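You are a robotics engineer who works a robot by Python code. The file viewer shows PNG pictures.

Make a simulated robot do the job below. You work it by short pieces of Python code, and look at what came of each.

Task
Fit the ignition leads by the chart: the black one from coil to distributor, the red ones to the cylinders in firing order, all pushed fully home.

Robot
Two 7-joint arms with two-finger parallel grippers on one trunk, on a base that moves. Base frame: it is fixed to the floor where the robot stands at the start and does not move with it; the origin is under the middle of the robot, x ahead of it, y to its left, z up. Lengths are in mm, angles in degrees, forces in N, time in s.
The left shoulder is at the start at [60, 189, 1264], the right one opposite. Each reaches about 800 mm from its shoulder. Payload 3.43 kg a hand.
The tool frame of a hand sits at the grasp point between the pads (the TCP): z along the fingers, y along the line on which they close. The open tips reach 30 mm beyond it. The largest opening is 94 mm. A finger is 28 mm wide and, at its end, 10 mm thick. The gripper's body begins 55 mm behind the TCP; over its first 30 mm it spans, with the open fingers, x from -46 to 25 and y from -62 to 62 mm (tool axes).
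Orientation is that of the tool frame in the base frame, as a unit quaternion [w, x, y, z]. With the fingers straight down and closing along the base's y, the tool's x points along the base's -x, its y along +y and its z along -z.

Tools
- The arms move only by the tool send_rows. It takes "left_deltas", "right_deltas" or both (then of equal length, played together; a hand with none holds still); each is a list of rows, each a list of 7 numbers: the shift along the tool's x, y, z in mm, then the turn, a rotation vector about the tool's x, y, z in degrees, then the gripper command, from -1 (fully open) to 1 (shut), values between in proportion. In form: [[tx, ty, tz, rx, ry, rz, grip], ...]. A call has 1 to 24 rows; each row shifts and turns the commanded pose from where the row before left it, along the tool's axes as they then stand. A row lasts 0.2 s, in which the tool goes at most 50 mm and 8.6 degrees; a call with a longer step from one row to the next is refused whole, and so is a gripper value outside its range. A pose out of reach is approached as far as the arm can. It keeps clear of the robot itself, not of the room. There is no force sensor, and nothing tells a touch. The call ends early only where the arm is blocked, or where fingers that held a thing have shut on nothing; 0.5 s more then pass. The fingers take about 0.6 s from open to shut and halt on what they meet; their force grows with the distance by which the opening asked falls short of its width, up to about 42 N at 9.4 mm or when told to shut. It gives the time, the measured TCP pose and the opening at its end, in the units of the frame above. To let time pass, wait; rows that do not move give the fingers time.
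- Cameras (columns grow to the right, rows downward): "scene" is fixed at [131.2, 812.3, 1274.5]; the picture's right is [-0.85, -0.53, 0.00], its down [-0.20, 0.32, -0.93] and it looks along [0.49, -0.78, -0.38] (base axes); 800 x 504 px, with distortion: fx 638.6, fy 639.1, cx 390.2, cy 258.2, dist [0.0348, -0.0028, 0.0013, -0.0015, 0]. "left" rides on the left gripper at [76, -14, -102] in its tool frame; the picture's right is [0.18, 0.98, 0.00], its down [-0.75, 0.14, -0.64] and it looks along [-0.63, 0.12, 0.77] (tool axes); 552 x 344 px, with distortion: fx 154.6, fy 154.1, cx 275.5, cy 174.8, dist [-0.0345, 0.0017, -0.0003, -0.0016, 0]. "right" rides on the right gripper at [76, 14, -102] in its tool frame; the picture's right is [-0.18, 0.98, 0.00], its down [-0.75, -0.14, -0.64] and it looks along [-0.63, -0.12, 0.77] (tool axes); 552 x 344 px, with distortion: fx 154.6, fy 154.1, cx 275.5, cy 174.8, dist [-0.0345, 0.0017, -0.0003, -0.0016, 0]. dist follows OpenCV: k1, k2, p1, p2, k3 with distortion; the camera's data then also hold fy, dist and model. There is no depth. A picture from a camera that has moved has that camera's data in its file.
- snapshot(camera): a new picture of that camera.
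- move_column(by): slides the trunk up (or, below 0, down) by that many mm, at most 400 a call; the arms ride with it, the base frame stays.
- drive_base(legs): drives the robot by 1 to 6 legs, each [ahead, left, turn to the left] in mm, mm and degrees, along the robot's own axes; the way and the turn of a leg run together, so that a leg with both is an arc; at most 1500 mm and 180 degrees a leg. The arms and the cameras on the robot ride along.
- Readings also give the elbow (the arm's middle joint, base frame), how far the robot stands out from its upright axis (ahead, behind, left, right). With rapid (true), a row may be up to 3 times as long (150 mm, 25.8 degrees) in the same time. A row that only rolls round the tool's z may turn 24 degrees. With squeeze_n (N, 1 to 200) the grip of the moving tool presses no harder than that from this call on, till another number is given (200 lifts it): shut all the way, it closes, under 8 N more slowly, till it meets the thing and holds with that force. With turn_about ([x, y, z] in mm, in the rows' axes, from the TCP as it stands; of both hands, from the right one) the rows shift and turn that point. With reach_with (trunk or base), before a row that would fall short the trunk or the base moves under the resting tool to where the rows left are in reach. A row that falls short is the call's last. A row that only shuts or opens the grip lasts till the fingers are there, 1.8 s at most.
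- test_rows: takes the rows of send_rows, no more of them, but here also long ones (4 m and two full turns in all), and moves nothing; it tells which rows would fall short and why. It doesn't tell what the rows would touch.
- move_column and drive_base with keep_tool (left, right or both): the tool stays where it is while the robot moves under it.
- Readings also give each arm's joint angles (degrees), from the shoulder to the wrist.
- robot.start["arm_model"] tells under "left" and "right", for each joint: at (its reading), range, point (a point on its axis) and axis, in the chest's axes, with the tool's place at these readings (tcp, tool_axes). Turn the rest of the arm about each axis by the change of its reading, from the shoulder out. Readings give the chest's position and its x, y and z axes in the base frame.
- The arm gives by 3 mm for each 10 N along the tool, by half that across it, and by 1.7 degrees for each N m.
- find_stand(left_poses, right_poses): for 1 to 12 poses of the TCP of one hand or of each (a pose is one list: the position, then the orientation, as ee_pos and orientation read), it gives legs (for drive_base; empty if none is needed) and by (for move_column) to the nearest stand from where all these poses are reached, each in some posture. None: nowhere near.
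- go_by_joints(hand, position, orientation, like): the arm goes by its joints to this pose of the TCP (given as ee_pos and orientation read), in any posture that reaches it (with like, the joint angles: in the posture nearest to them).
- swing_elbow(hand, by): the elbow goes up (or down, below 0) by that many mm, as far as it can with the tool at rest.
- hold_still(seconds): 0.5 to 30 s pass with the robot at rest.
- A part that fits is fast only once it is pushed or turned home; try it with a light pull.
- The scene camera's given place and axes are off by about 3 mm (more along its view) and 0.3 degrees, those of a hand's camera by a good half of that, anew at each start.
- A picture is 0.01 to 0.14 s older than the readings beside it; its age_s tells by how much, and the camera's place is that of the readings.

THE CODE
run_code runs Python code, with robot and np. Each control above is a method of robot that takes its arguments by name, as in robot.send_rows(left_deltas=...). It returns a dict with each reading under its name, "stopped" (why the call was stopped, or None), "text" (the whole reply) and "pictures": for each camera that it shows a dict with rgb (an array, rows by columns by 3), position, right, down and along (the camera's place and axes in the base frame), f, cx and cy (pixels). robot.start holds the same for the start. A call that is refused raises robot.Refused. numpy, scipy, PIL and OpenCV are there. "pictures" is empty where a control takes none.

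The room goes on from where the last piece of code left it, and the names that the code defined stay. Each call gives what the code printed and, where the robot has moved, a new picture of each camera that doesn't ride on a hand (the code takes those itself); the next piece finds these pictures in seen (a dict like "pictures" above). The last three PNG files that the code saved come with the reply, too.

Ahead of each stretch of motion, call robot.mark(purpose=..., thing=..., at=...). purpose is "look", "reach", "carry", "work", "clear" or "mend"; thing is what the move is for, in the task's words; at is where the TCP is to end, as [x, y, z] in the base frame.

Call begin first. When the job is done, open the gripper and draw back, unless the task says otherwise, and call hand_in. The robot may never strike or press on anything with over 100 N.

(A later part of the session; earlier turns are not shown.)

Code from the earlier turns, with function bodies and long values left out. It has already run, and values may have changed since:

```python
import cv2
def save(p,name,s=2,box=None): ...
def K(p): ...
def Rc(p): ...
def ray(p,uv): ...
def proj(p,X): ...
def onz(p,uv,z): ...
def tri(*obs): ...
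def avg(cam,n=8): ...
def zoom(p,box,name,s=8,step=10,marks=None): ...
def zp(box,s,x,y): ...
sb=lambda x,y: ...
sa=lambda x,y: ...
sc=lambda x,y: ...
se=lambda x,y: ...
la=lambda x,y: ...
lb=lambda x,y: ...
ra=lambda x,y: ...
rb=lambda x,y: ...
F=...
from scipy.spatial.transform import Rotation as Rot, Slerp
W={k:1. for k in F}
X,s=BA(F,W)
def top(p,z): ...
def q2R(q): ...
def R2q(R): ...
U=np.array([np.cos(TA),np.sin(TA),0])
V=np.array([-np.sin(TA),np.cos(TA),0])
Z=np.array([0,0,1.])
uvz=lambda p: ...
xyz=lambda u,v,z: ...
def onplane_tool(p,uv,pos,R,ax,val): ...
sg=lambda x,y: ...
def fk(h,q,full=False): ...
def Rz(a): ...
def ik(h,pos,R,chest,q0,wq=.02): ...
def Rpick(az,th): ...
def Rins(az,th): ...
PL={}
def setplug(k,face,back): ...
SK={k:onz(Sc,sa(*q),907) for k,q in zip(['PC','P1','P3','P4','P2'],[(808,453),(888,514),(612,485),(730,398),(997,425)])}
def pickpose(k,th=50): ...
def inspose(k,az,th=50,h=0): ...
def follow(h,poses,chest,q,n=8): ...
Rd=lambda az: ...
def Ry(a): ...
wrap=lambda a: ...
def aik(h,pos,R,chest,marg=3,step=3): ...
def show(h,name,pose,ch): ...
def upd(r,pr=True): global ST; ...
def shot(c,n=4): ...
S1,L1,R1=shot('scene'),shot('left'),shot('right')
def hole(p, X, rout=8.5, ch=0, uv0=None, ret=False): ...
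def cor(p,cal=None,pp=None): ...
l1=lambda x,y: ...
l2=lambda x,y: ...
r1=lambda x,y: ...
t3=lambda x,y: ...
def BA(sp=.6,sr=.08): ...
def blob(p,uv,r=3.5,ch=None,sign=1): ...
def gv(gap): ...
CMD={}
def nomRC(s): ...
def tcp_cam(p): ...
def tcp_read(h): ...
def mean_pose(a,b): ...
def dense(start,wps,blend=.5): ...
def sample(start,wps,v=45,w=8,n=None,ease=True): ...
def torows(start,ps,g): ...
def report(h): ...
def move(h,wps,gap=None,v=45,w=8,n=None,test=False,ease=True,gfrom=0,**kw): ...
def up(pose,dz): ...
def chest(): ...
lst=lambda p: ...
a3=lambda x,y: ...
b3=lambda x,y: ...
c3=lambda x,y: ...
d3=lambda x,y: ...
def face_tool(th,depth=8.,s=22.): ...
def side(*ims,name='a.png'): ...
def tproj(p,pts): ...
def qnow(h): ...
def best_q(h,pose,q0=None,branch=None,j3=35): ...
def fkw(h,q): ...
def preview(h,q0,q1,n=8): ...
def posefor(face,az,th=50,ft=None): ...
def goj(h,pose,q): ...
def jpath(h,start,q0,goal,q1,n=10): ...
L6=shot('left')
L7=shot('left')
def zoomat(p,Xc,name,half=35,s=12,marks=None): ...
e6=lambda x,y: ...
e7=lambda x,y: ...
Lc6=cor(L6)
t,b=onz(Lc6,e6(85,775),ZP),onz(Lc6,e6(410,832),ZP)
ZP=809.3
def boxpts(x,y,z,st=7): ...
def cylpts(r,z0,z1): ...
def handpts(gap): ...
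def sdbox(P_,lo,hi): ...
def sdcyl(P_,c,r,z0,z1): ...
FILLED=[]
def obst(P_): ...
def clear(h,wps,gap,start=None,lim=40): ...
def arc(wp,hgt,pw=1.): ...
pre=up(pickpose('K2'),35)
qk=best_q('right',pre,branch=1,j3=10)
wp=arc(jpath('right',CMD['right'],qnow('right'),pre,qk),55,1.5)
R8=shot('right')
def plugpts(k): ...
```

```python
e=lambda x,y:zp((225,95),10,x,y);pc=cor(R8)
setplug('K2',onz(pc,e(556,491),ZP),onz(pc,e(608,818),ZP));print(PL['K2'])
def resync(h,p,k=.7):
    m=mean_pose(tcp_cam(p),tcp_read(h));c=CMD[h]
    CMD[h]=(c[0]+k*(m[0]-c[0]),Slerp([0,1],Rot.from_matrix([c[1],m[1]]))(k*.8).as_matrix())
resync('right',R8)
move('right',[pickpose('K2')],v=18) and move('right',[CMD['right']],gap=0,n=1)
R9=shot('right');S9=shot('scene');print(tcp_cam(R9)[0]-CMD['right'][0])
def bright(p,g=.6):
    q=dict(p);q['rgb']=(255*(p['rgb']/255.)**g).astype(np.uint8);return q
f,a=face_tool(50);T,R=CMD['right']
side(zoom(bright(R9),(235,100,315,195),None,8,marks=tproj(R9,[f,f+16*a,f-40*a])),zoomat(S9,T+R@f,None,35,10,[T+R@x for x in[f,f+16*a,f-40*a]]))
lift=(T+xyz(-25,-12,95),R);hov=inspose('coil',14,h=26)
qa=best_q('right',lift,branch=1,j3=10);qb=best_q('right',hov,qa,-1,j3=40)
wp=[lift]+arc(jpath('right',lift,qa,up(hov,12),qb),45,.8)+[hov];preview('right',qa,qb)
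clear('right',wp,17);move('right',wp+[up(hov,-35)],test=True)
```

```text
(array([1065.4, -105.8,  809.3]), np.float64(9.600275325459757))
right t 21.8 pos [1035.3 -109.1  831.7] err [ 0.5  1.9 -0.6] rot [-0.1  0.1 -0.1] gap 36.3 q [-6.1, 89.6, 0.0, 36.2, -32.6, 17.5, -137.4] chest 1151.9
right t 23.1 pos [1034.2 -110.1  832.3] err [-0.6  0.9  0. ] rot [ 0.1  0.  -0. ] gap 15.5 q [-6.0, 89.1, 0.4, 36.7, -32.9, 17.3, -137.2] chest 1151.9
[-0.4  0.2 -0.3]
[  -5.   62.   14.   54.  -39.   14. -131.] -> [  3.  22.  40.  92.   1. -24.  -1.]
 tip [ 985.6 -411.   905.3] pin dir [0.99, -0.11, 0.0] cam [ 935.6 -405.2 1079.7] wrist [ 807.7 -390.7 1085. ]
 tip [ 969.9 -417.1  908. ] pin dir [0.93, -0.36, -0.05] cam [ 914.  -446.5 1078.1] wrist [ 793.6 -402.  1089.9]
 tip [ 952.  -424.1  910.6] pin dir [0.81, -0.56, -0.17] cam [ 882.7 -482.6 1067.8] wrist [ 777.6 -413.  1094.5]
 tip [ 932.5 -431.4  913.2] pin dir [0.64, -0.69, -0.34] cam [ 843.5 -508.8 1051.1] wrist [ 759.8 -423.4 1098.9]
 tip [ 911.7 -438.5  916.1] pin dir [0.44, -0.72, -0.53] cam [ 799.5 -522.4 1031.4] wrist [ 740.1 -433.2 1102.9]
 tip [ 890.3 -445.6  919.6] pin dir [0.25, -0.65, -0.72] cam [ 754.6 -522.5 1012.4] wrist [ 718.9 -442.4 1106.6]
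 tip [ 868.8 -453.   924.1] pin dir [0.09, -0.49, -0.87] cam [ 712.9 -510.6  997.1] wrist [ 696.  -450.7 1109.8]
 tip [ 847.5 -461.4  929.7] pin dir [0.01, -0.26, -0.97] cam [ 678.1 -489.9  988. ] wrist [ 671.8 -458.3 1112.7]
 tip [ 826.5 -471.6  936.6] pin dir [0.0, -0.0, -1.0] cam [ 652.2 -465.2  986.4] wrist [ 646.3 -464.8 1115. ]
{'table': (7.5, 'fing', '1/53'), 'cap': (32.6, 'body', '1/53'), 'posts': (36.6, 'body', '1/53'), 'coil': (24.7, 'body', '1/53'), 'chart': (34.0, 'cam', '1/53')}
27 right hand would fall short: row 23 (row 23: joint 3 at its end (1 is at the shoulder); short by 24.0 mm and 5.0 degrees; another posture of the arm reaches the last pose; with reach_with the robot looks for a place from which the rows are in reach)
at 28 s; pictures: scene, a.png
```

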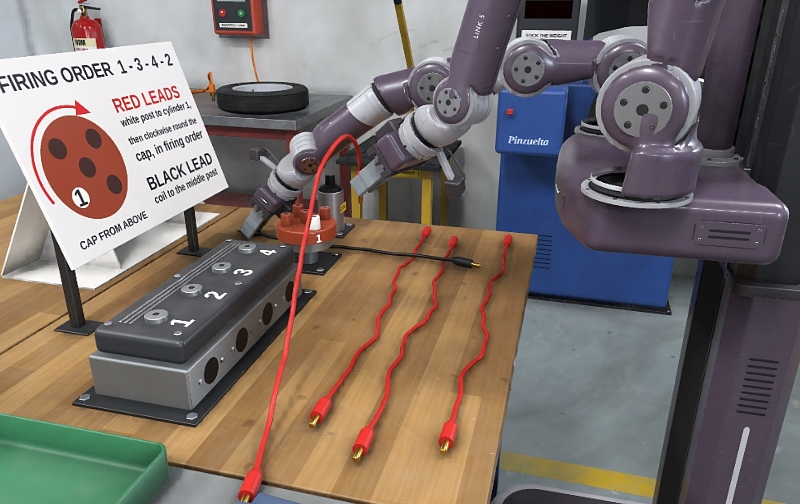

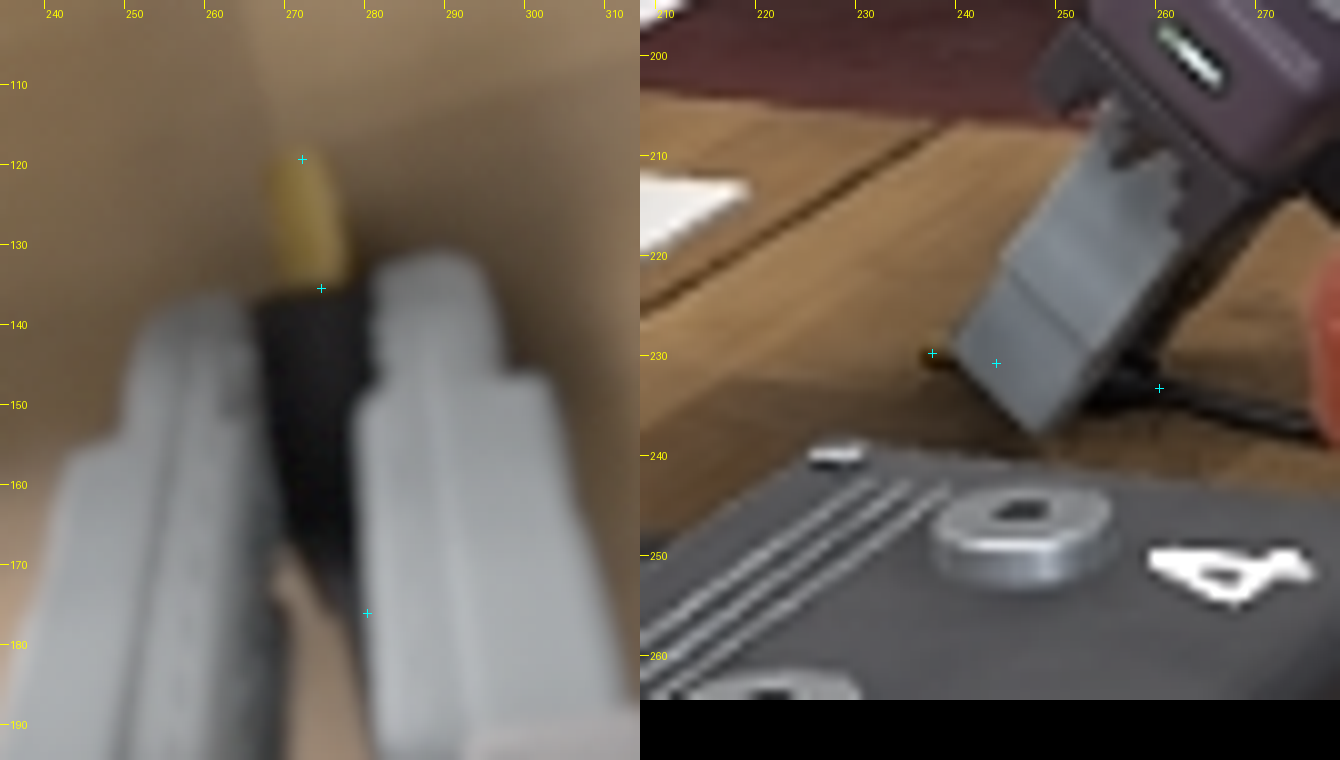

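```python
def jpath2(h,start,qs,goal,ts=None,n=12):
    qs=np.array(qs);ts=np.linspace(0,1,len(qs)) if ts is None else ts
    T0,R0_,_=fkw(h,qs[0]);T1,R1_,_=fkw(h,qs[-1]);out=[]
    e0=Rot.from_matrix(start[1]@R0_.T).as_rotvec();e1=Rot.from_matrix(goal[1]@R1_.T).as_rotvec()
    for t in np.linspace(0,1,n+1)[1:]:
        T,R,_=fkw(h,np.array([np.interp(t,ts,qs[:,i]) for i in range(7)]))
        out.append((T+(1-t)*(start[0]-T0)+t*(goal[0]-T1),Rot.from_matrix(Rot.from_rotvec((1-t)*e0+t*e1).as_matrix()@R).as_matrix()))
    out[-1]=goal;return out
def via(qa,qb,t,j6):
    q=qa+(qb-qa)*t;q[6]+=q[4];q[4]=0;q[5]=j6;return q
def rotlen(start,wp):
    Rs=Rot.from_matrix([start[1]]+[w[1] for w in wp]);return round(float(np.degrees((Rs[:-1].inv()*Rs[1:]).magnitude()).sum()))
cands={}
for t,j6 in[(.3,12),(.4,10),(.2,8)]:
    wp=[lift]+arc(jpath2('right',lift,[qa,via(qa,qb,t,j6),qb],up(hov,12),[0,t,1]),45,.8)+[hov];cands[t]=wp
    print(t,j6,rotlen(CMD['right'],wp));clear('right',wp,17);move('right',wp+[up(hov,-35)],test=True)
```

```text
0.3 12 179
{'table': (7.5, 'fing', '1/54'), 'cap': (32.8, 'body', '1/54'), 'posts': (36.9, 'body', '1/54'), 'coil': (25.0, 'body', '1/54'), 'chart': (33.8, 'cam', '1/54')}
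27 every row is in reach
0.4 10 179
{'table': (7.5, 'fing', '1/54'), 'cap': (32.7, 'body', '1/54'), 'posts': (36.8, 'body', '1/54'), 'coil': (25.0, 'body', '1/54'), 'chart': (33.8, 'cam', '1/54')}
27 every row is in reach
0.2 8 178
{'table': (7.5, 'fing', '1/53'), 'cap': (32.9, 'body', '1/53'), 'posts': (36.8, 'body', '1/53'), 'coil': (24.8, 'body', '1/53'), 'chart': (34.1, 'cam', '1/53')}
27 every row is in reach
at 28 s; pictures: scene
```

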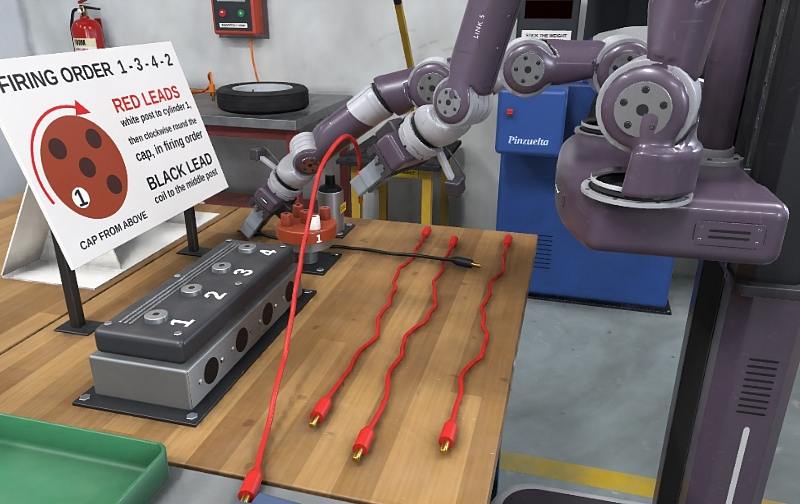

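```python
wp=cands[.3];print(len(sample(CMD['right'],wp,48,8.55)))
robot.mark(purpose='carry',thing='black lead, coil end',at=lst(hov[0]))
move('right',wp,v=48,w=8.55)
R10=shot('right');S10=shot('scene');L10=shot('left');print(tcp_cam(R10)[0]-CMD['right'][0])
def inspect(h,k,Ph,Ps,Po=None,th=50,g=.8):
    f,a=face_tool(th);T,R=CMD[h];m=[T+R@x for x in[f,f+16*a,f-40*a]]+[SK[k]]
    ims=[zoom(bright(Ph,g),(245,90,305,150),None,12,marks=np.vstack([tproj(Ph,[f,f+16*a]),proj(cor(Ph),SK[k])]))]
    u,v=proj(cor(Ps),SK[k])[0].astype(int);ims.append(zoom(bright(Ps,g),(u-22,v-30,u+23,v+15),None,16,marks=proj(cor(Ps),m)));print('scene box',u-22,v-30)
    side(*ims)
    if Po is not None: zoomat(bright(Po,g),SK[k]+10*Z,'b.png',20,18,m)
save(R10,'r.png',3);inspect('right','coil',R10,S10,L10)
```

```text
25
right t 34.5 pos [ 903.  -228.8  983.1] err [0.8 0.6 0.5] rot [-0.2  0.  -0.2] gap 15.5 q [3.6, 26.1, 32.4, 97.6, 0.7, -26.3, -0.4] chest 1152.0
[-0.3 -0.5 -1. ]
scene box 307 144
at 40 s; pictures: scene, r.png, a.png, b.png
```

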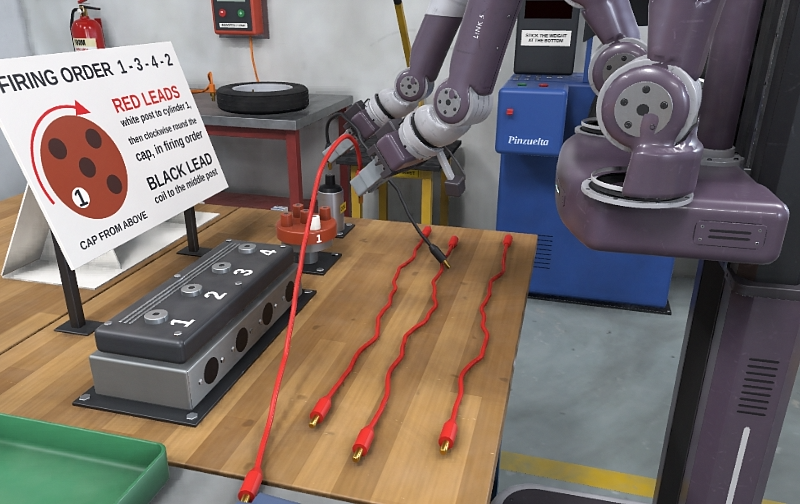

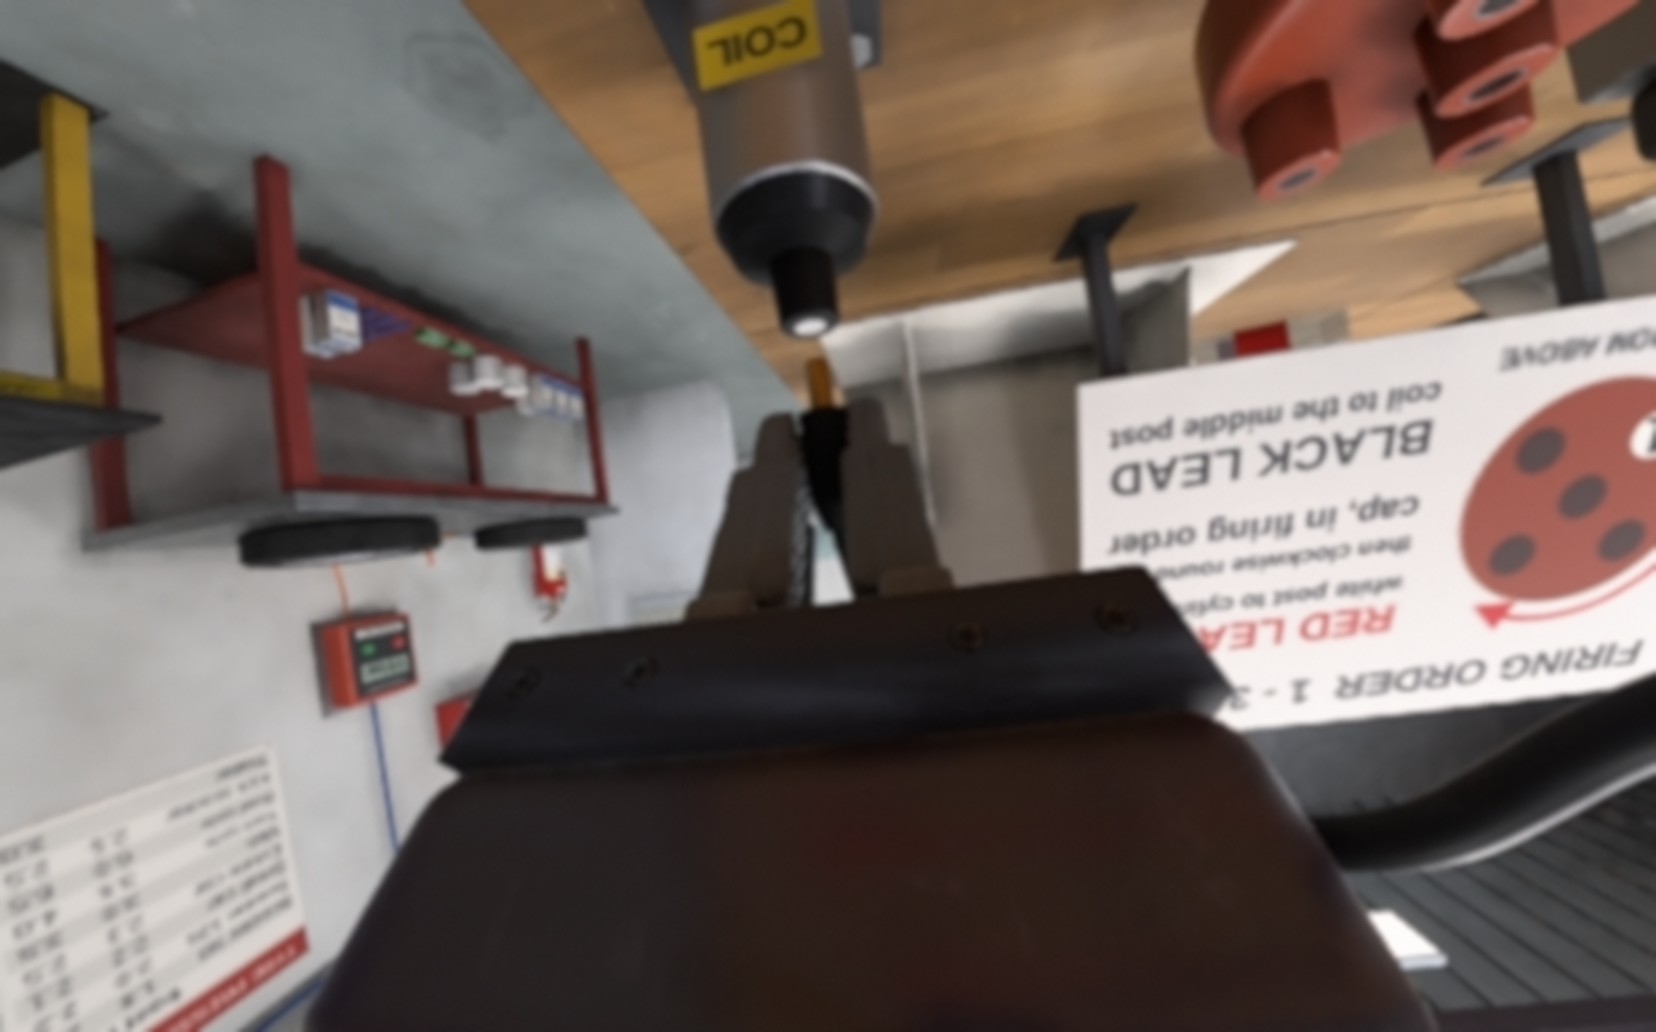

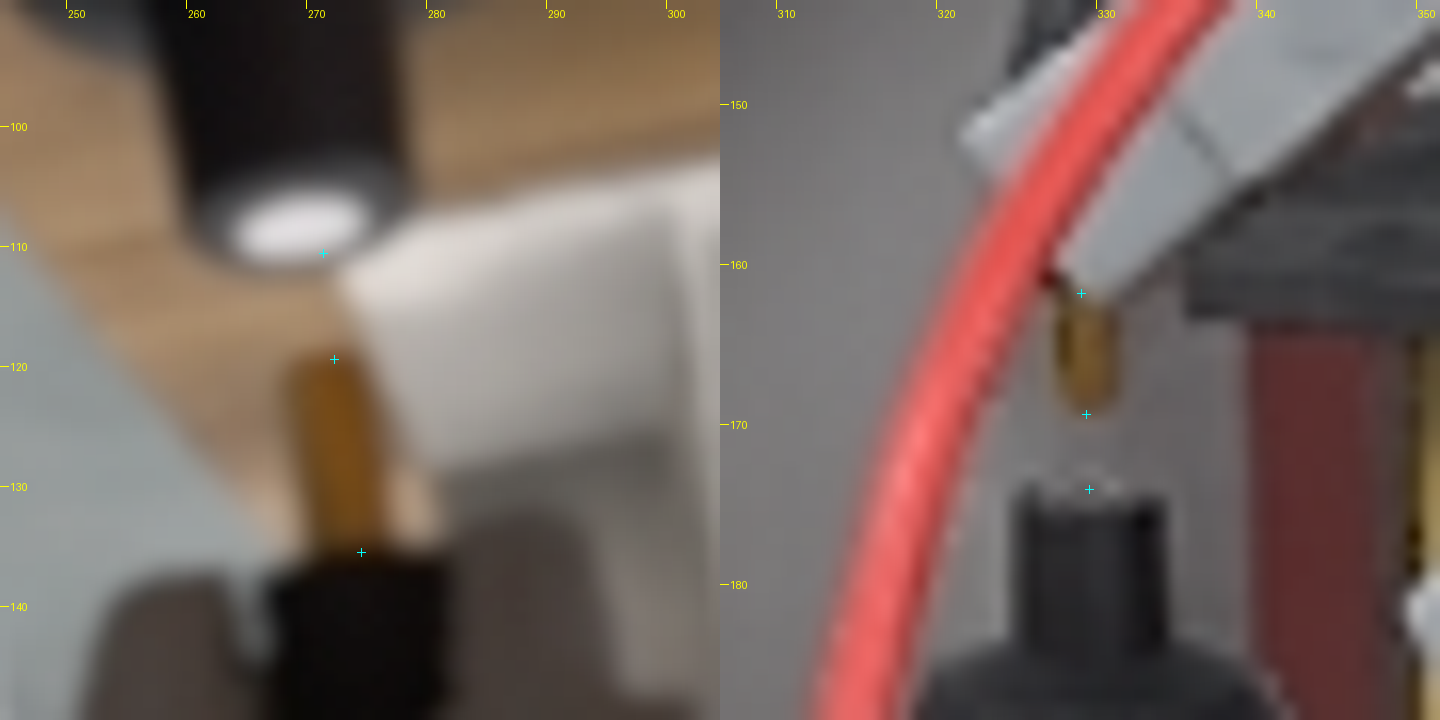

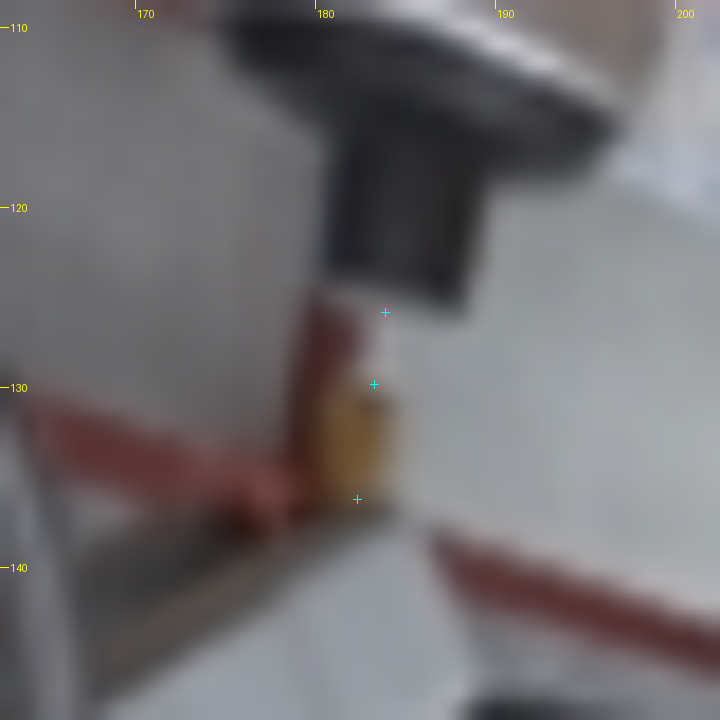

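```python
def offs(k,obs):
    A=[];b=[]
    for p,pin,so in obs:
        pc=cor(p);o,d1=ray(pc,pin);_,d2=ray(pc,so);D=np.linalg.norm((SK[k]-o)[:2])
        a1,a2=np.arctan2(d1[1],d1[0]),np.arctan2(d2[1],d2[0]);A.append([-np.sin(a2),np.cos(a2)]);b.append(D*(a2-a1))
    d=np.linalg.lstsq(np.array(A),np.array(b),rcond=None)[0];print('lateral',np.round(b,2).tolist(),'shift',np.round(d,2).tolist());return np.r_[d,0]
hz=lambda x,y:zp((245,90),12,x,y)
def sz(b): return lambda x,y:zp(b,16,x-720,y)
s_=sz((307,144))
d=offs('coil',[(R10,hz(324,385),hz(301,229)),(S10,s_(1088,385),s_(1089,492))])
offs('coil',[(R10,hz(348,545),hz(301,229)),(S10,s_(1086,320),s_(1089,492))])
```

```text
lateral [-0.05, 0.39] shift [0.48, 0.02]
lateral [-0.15, 0.45] shift [0.61, -0.06]
at 40 s; pictures: none, as the robot has not moved
```

```python
robot.mark(purpose='work',thing='black lead into the coil',at=lst(CMD['right'][0]+d-30*Z))
T,R=CMD['right'];T=T+d
move('right',[(T-6*Z,R),(T-19*Z,R)],v=7)
R11=shot('right');S11=shot('scene');L11=shot('left');print(tcp_cam(R11)[0]-CMD['right'][0])
inspect('right','coil',R11,S11,L11)
```

```text
right t 41.0 pos [ 903.9 -229.7  964.8] err [ 1.2 -0.3  1.2] rot [-0.3 -0.3 -0.2] gap 15.4 q [3.7, 28.7, 33.5, 96.2, 0.3, -28.8, -0.1] chest 1152.1
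[ 0.7 -1.1  1.9]
scene box 307 144
at 47 s; pictures: scene, a.png, b.png
```

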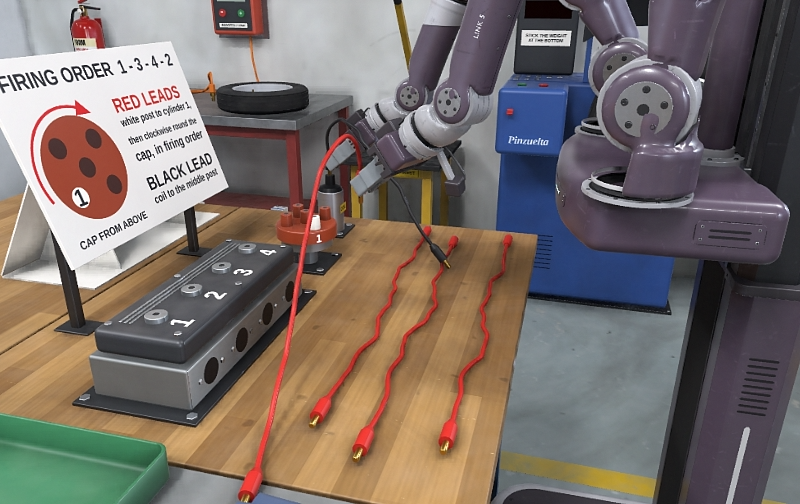

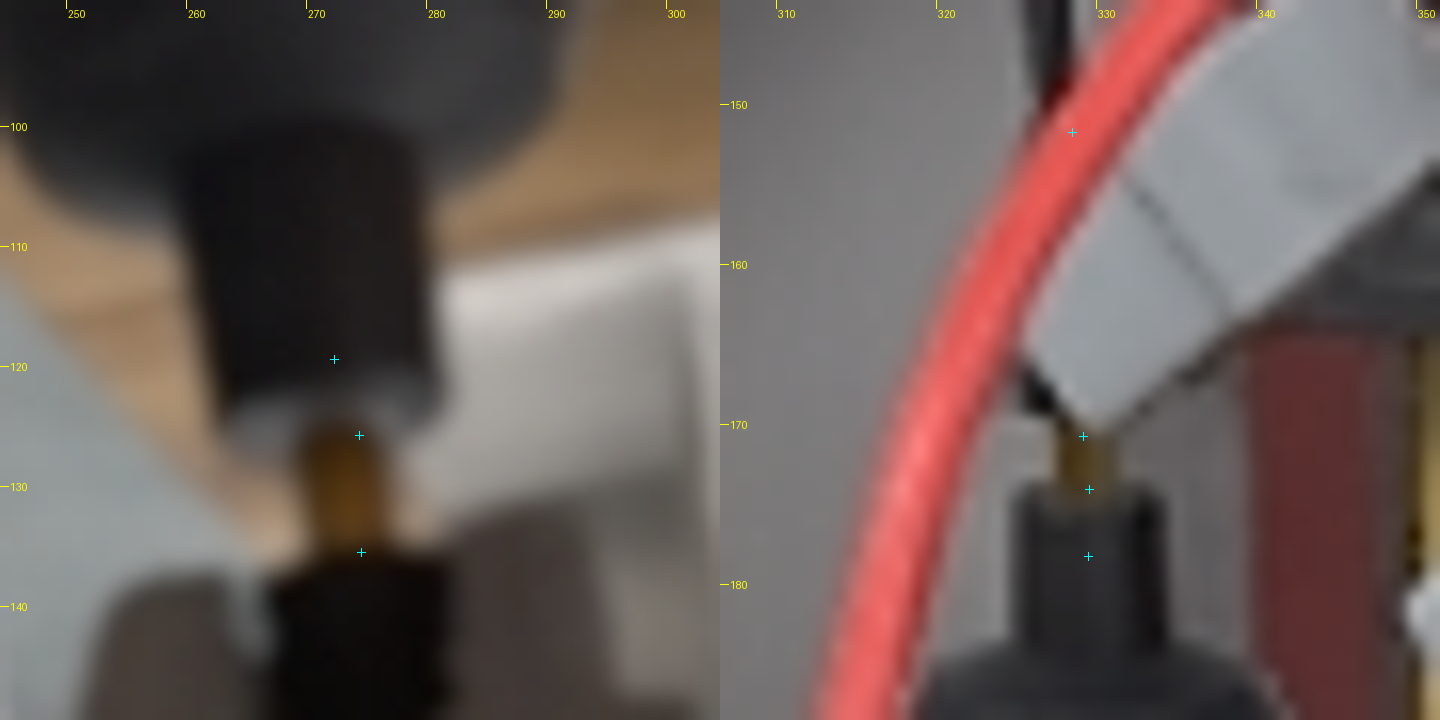

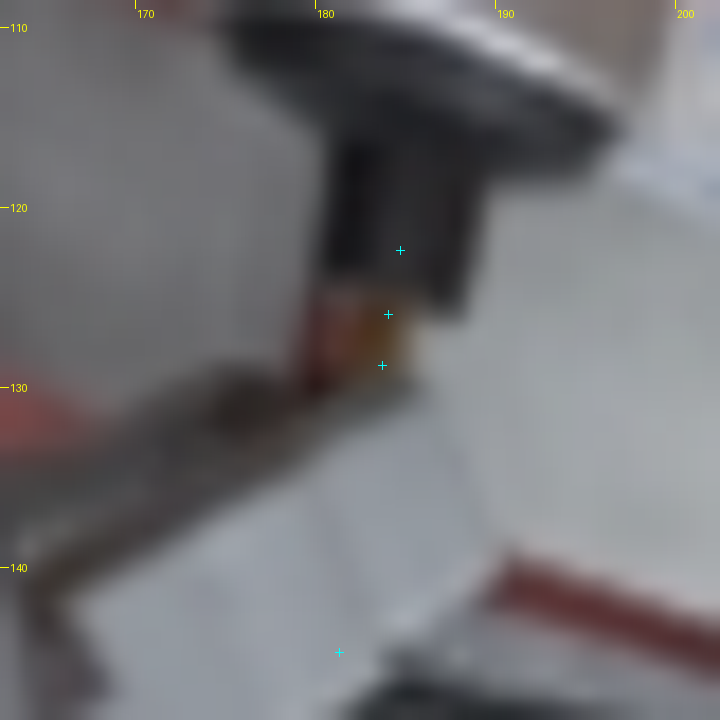

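```python
move('right',[up(CMD['right'],-14.5)],v=5)
R12=shot('right',2);S12=shot('scene',2);L12=shot('left',2);print(tcp_cam(R12)[0]-CMD['right'][0])
inspect('right','coil',R12,S12,L12,g=.6)
```

```text
right t 47.6 pos [ 902.9 -230.1  957.1] err [ 0.2 -0.7  8. ] rot [-0.  -1.1 -0.2] gap 15.4 q [3.6, 30.1, 34.2, 95.4, 0.8, -30.6, -0.5] chest 1151.7
[-0.1 -1.7  8.3]
scene box 307 144
at 52 s; pictures: scene, a.png, b.png
```

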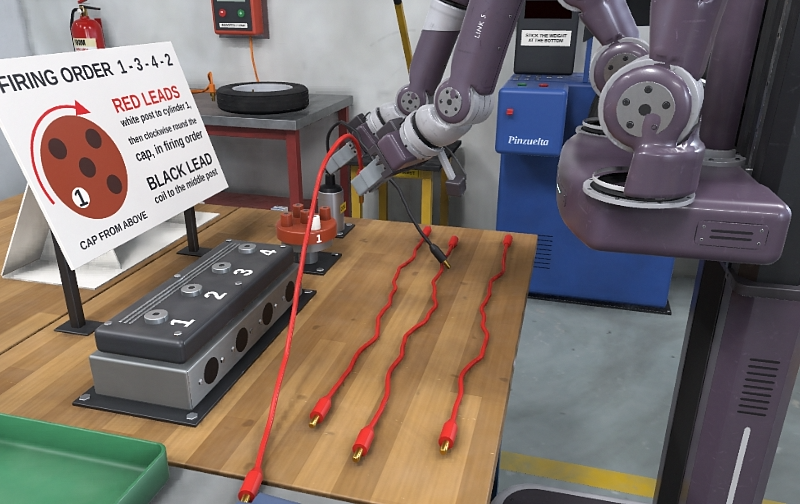

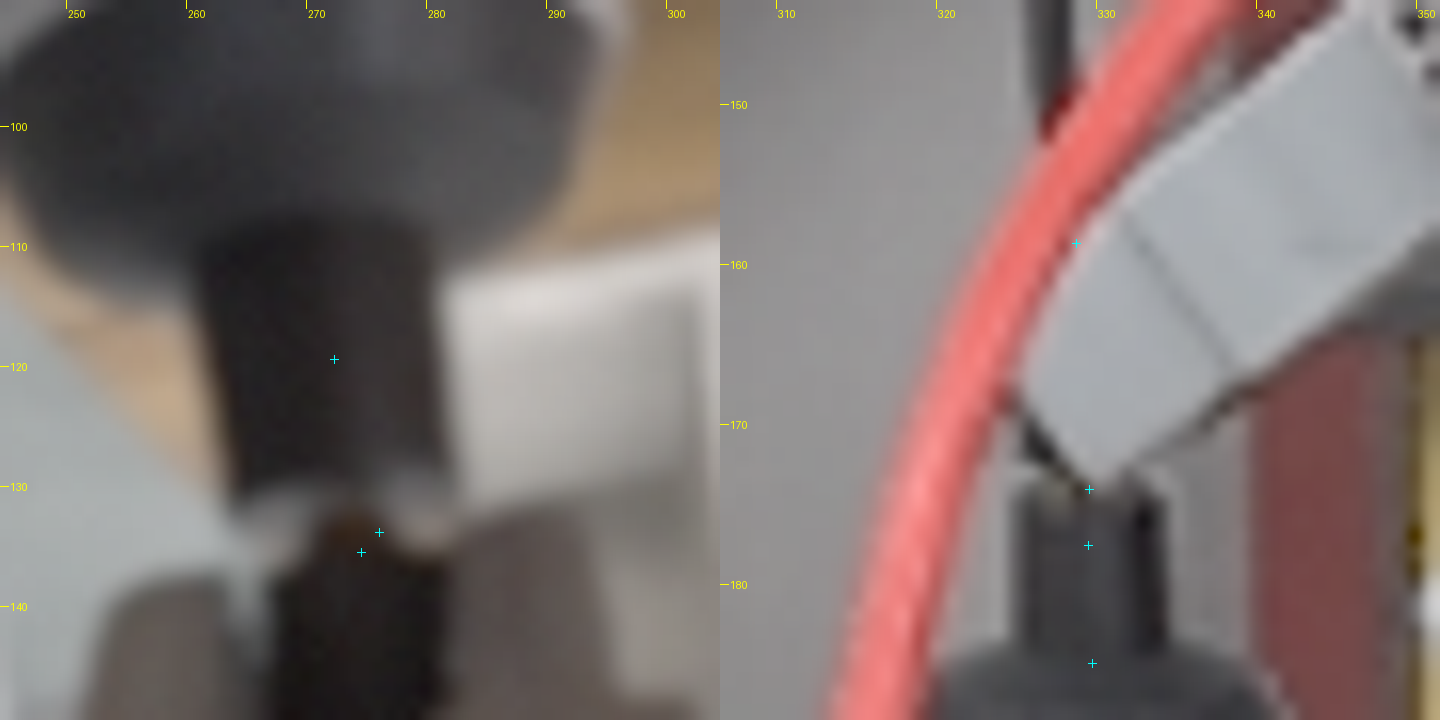

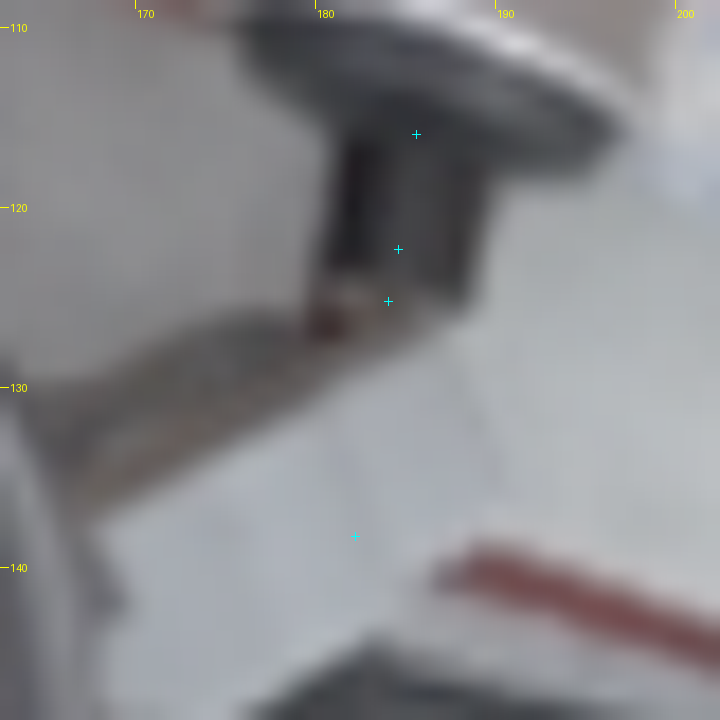

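```python
move('right',[up(CMD['right'],-4)],v=3)
R13=shot('right',2);S13=shot('scene',2);L13=shot('left',1);print(tcp_cam(R13)[0]-CMD['right'][0])
inspect('right','coil',R13,S13,L13,g=.6)
```

```text
right t 54.0 pos [ 903.  -231.6  953.3] err [ 0.3 -2.2  8.2] rot [-0.  -1.1 -0.2] gap 15.4 q [3.6, 30.6, 34.5, 95.2, 0.7, -31.3, -0.5] chest 1152.5
[-0.6 -1.   7.5]
scene box 307 144
at 57 s; pictures: scene, a.png, b.png
```

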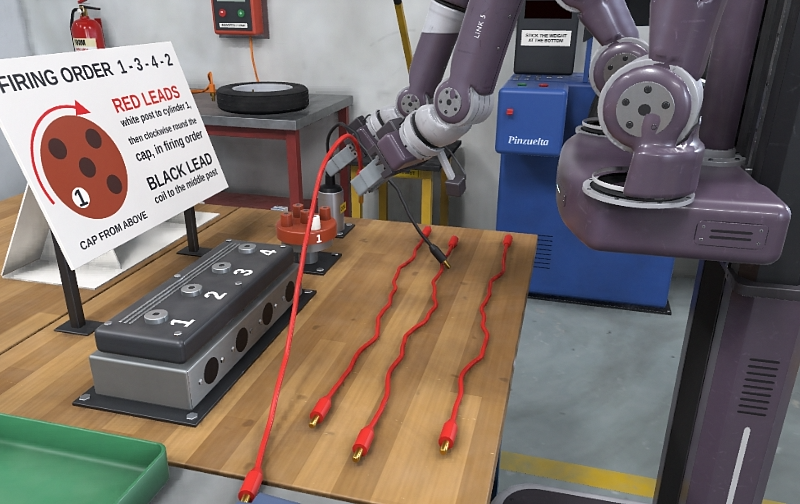

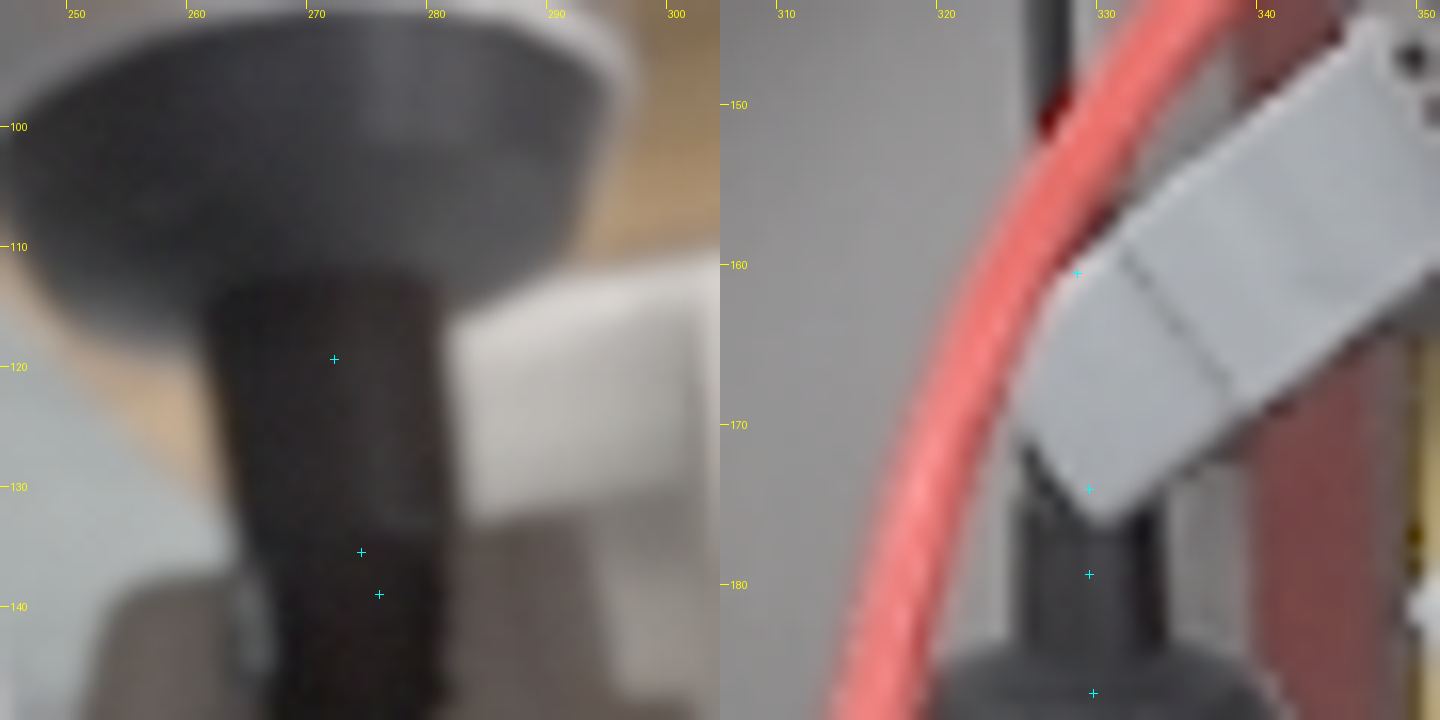

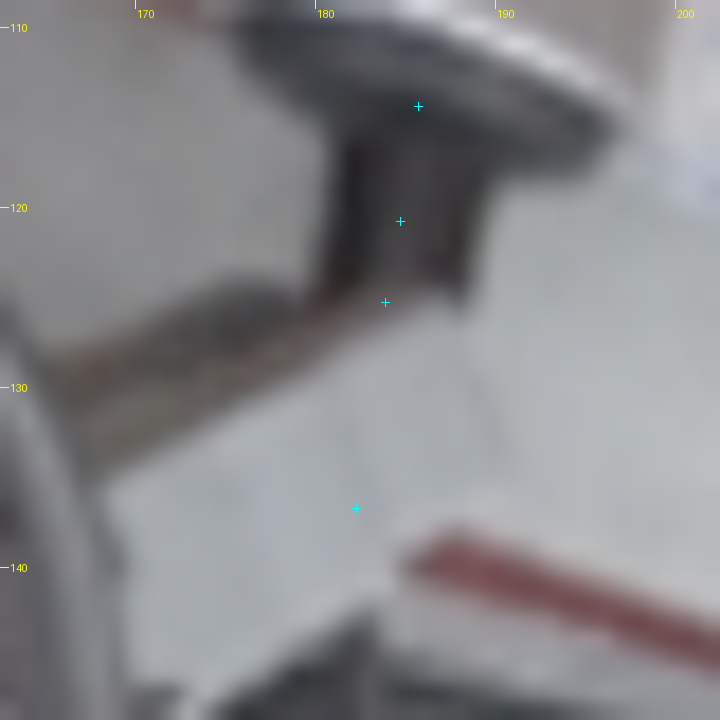

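```python
def shift(p,q,box):
    a=cv2.cvtColor(p['rgb'],cv2.COLOR_RGB2GRAY).astype(np.float32);b=cv2.cvtColor(q['rgb'],cv2.COLOR_RGB2GRAY).astype(np.float32)
    x0,y0,x1,y1=box;s=8;m=10
    A=cv2.resize(a[y0:y1,x0:x1],None,fx=s,fy=s,interpolation=cv2.INTER_CUBIC);B=cv2.resize(b[y0-m:y1+m,x0-m:x1+m],None,fx=s,fy=s,interpolation=cv2.INTER_CUBIC)
    r=cv2.matchTemplate(B,A,cv2.TM_CCOEFF_NORMED);_,mx,_,l=cv2.minMaxLoc(r);return (l[0]/s-m,l[1]/s-m,round(mx,3))
move('right',[up(CMD['right'],-2)],n=1)
R14=shot('right',1)
move('right',[up(CMD['right'],12)],v=6)
R15=shot('right',2);S15=shot('scene',2);print(tcp_cam(R15)[0]-CMD['right'][0])
bx=(250,100,295,125);print(shift(R12,R13,bx),shift(R13,R14,bx),shift(R14,R15,bx))
side(*[zoom(bright(p,.55),(252,100,297,150),None,10) for p in(R13,R14,R15)],name='b.png');inspect('right','coil',R15,S15,g=.6)
```

```text
right t 60.3 pos [ 902.9 -231.7  953.2] err [ 0.2 -2.3 10.1] rot [-0.  -1.4 -0.3] gap 15.4 q [3.7, 30.8, 34.5, 94.9, 0.7, -31.5, -0.5] chest 1152.1
right t 62.2 pos [ 903.4 -231.4  953.8] err [ 0.7 -2.  -1.3] rot [-0.1 -0.1 -0.1] gap 15.4 q [3.7, 30.0, 34.2, 95.4, 0.5, -29.8, -0.3] chest 1151.7
[ 0.  -1.3 -1.3]
(0.5, 2.75, 0.989) (0.0, 0.0, 0.999) (0.0, 1.125, 0.987)
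scene box 307 144
at 65 s; pictures: scene, b.png, a.png
```

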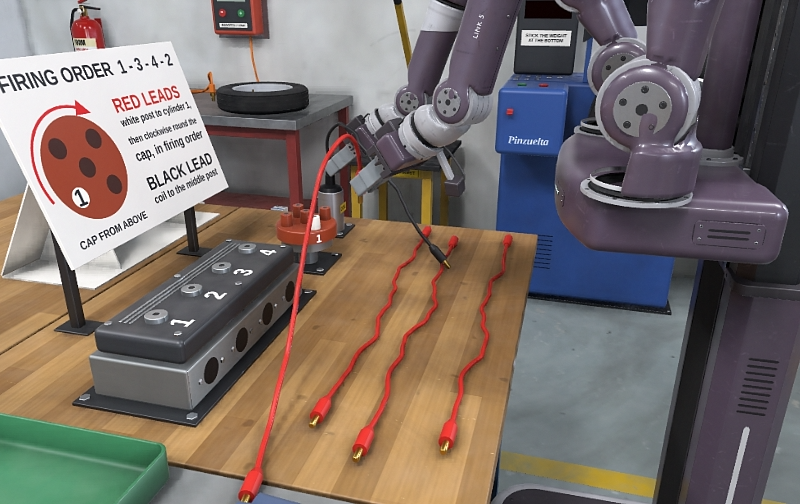

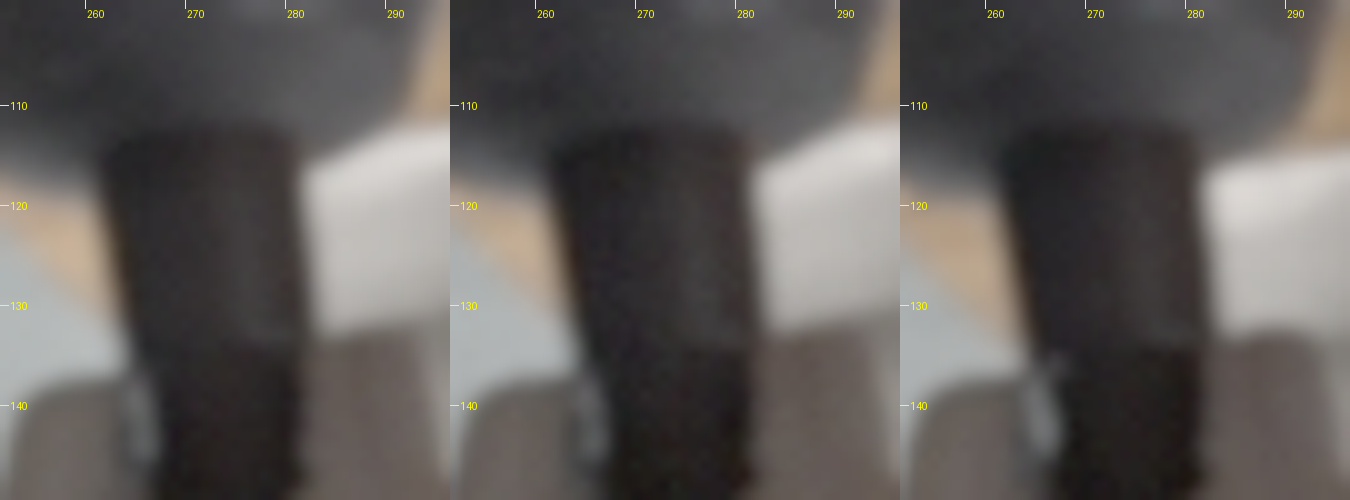

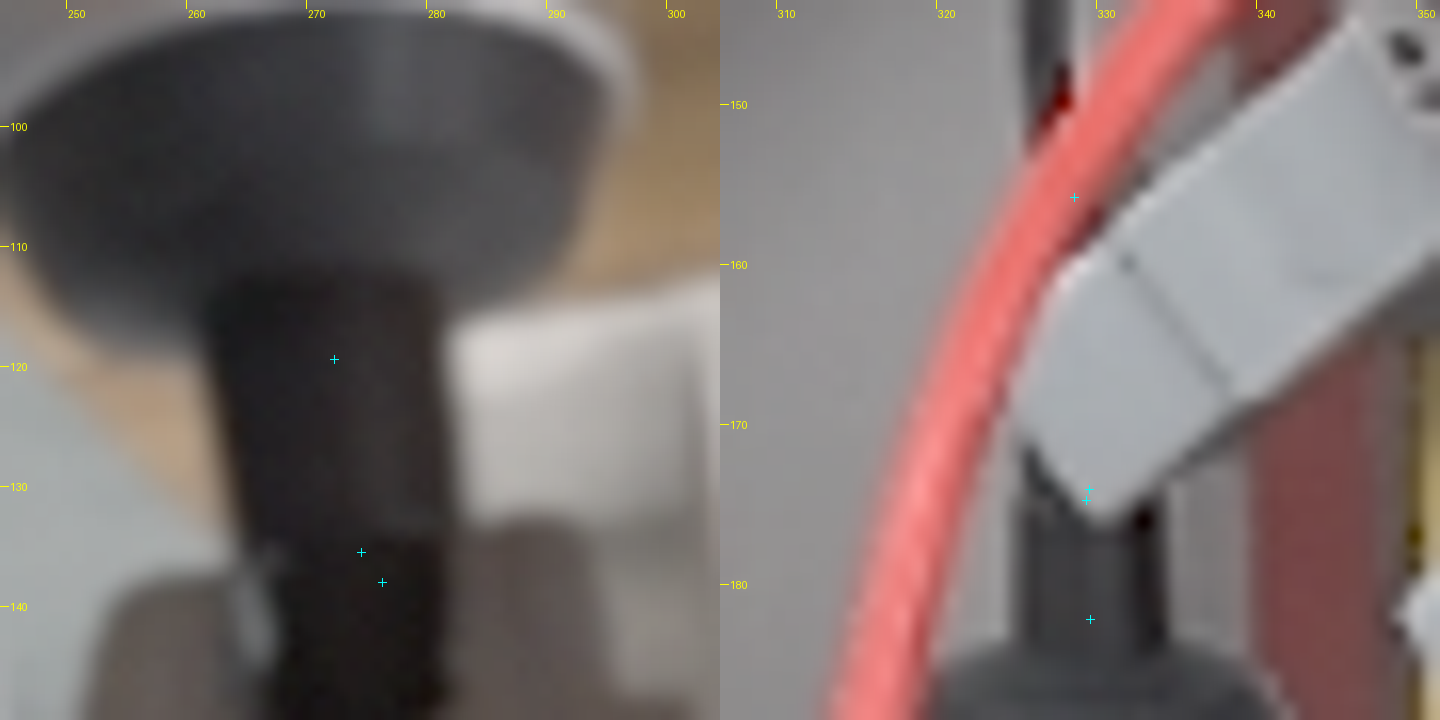

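```python
zoom(S15,(400,215,480,285),'a.png',12);zoom(S15,(300,70,480,280),'b.png',6);save(L13,'l.png',3)
```

```text
at 65 s; pictures: a.png, b.png, l.png
```

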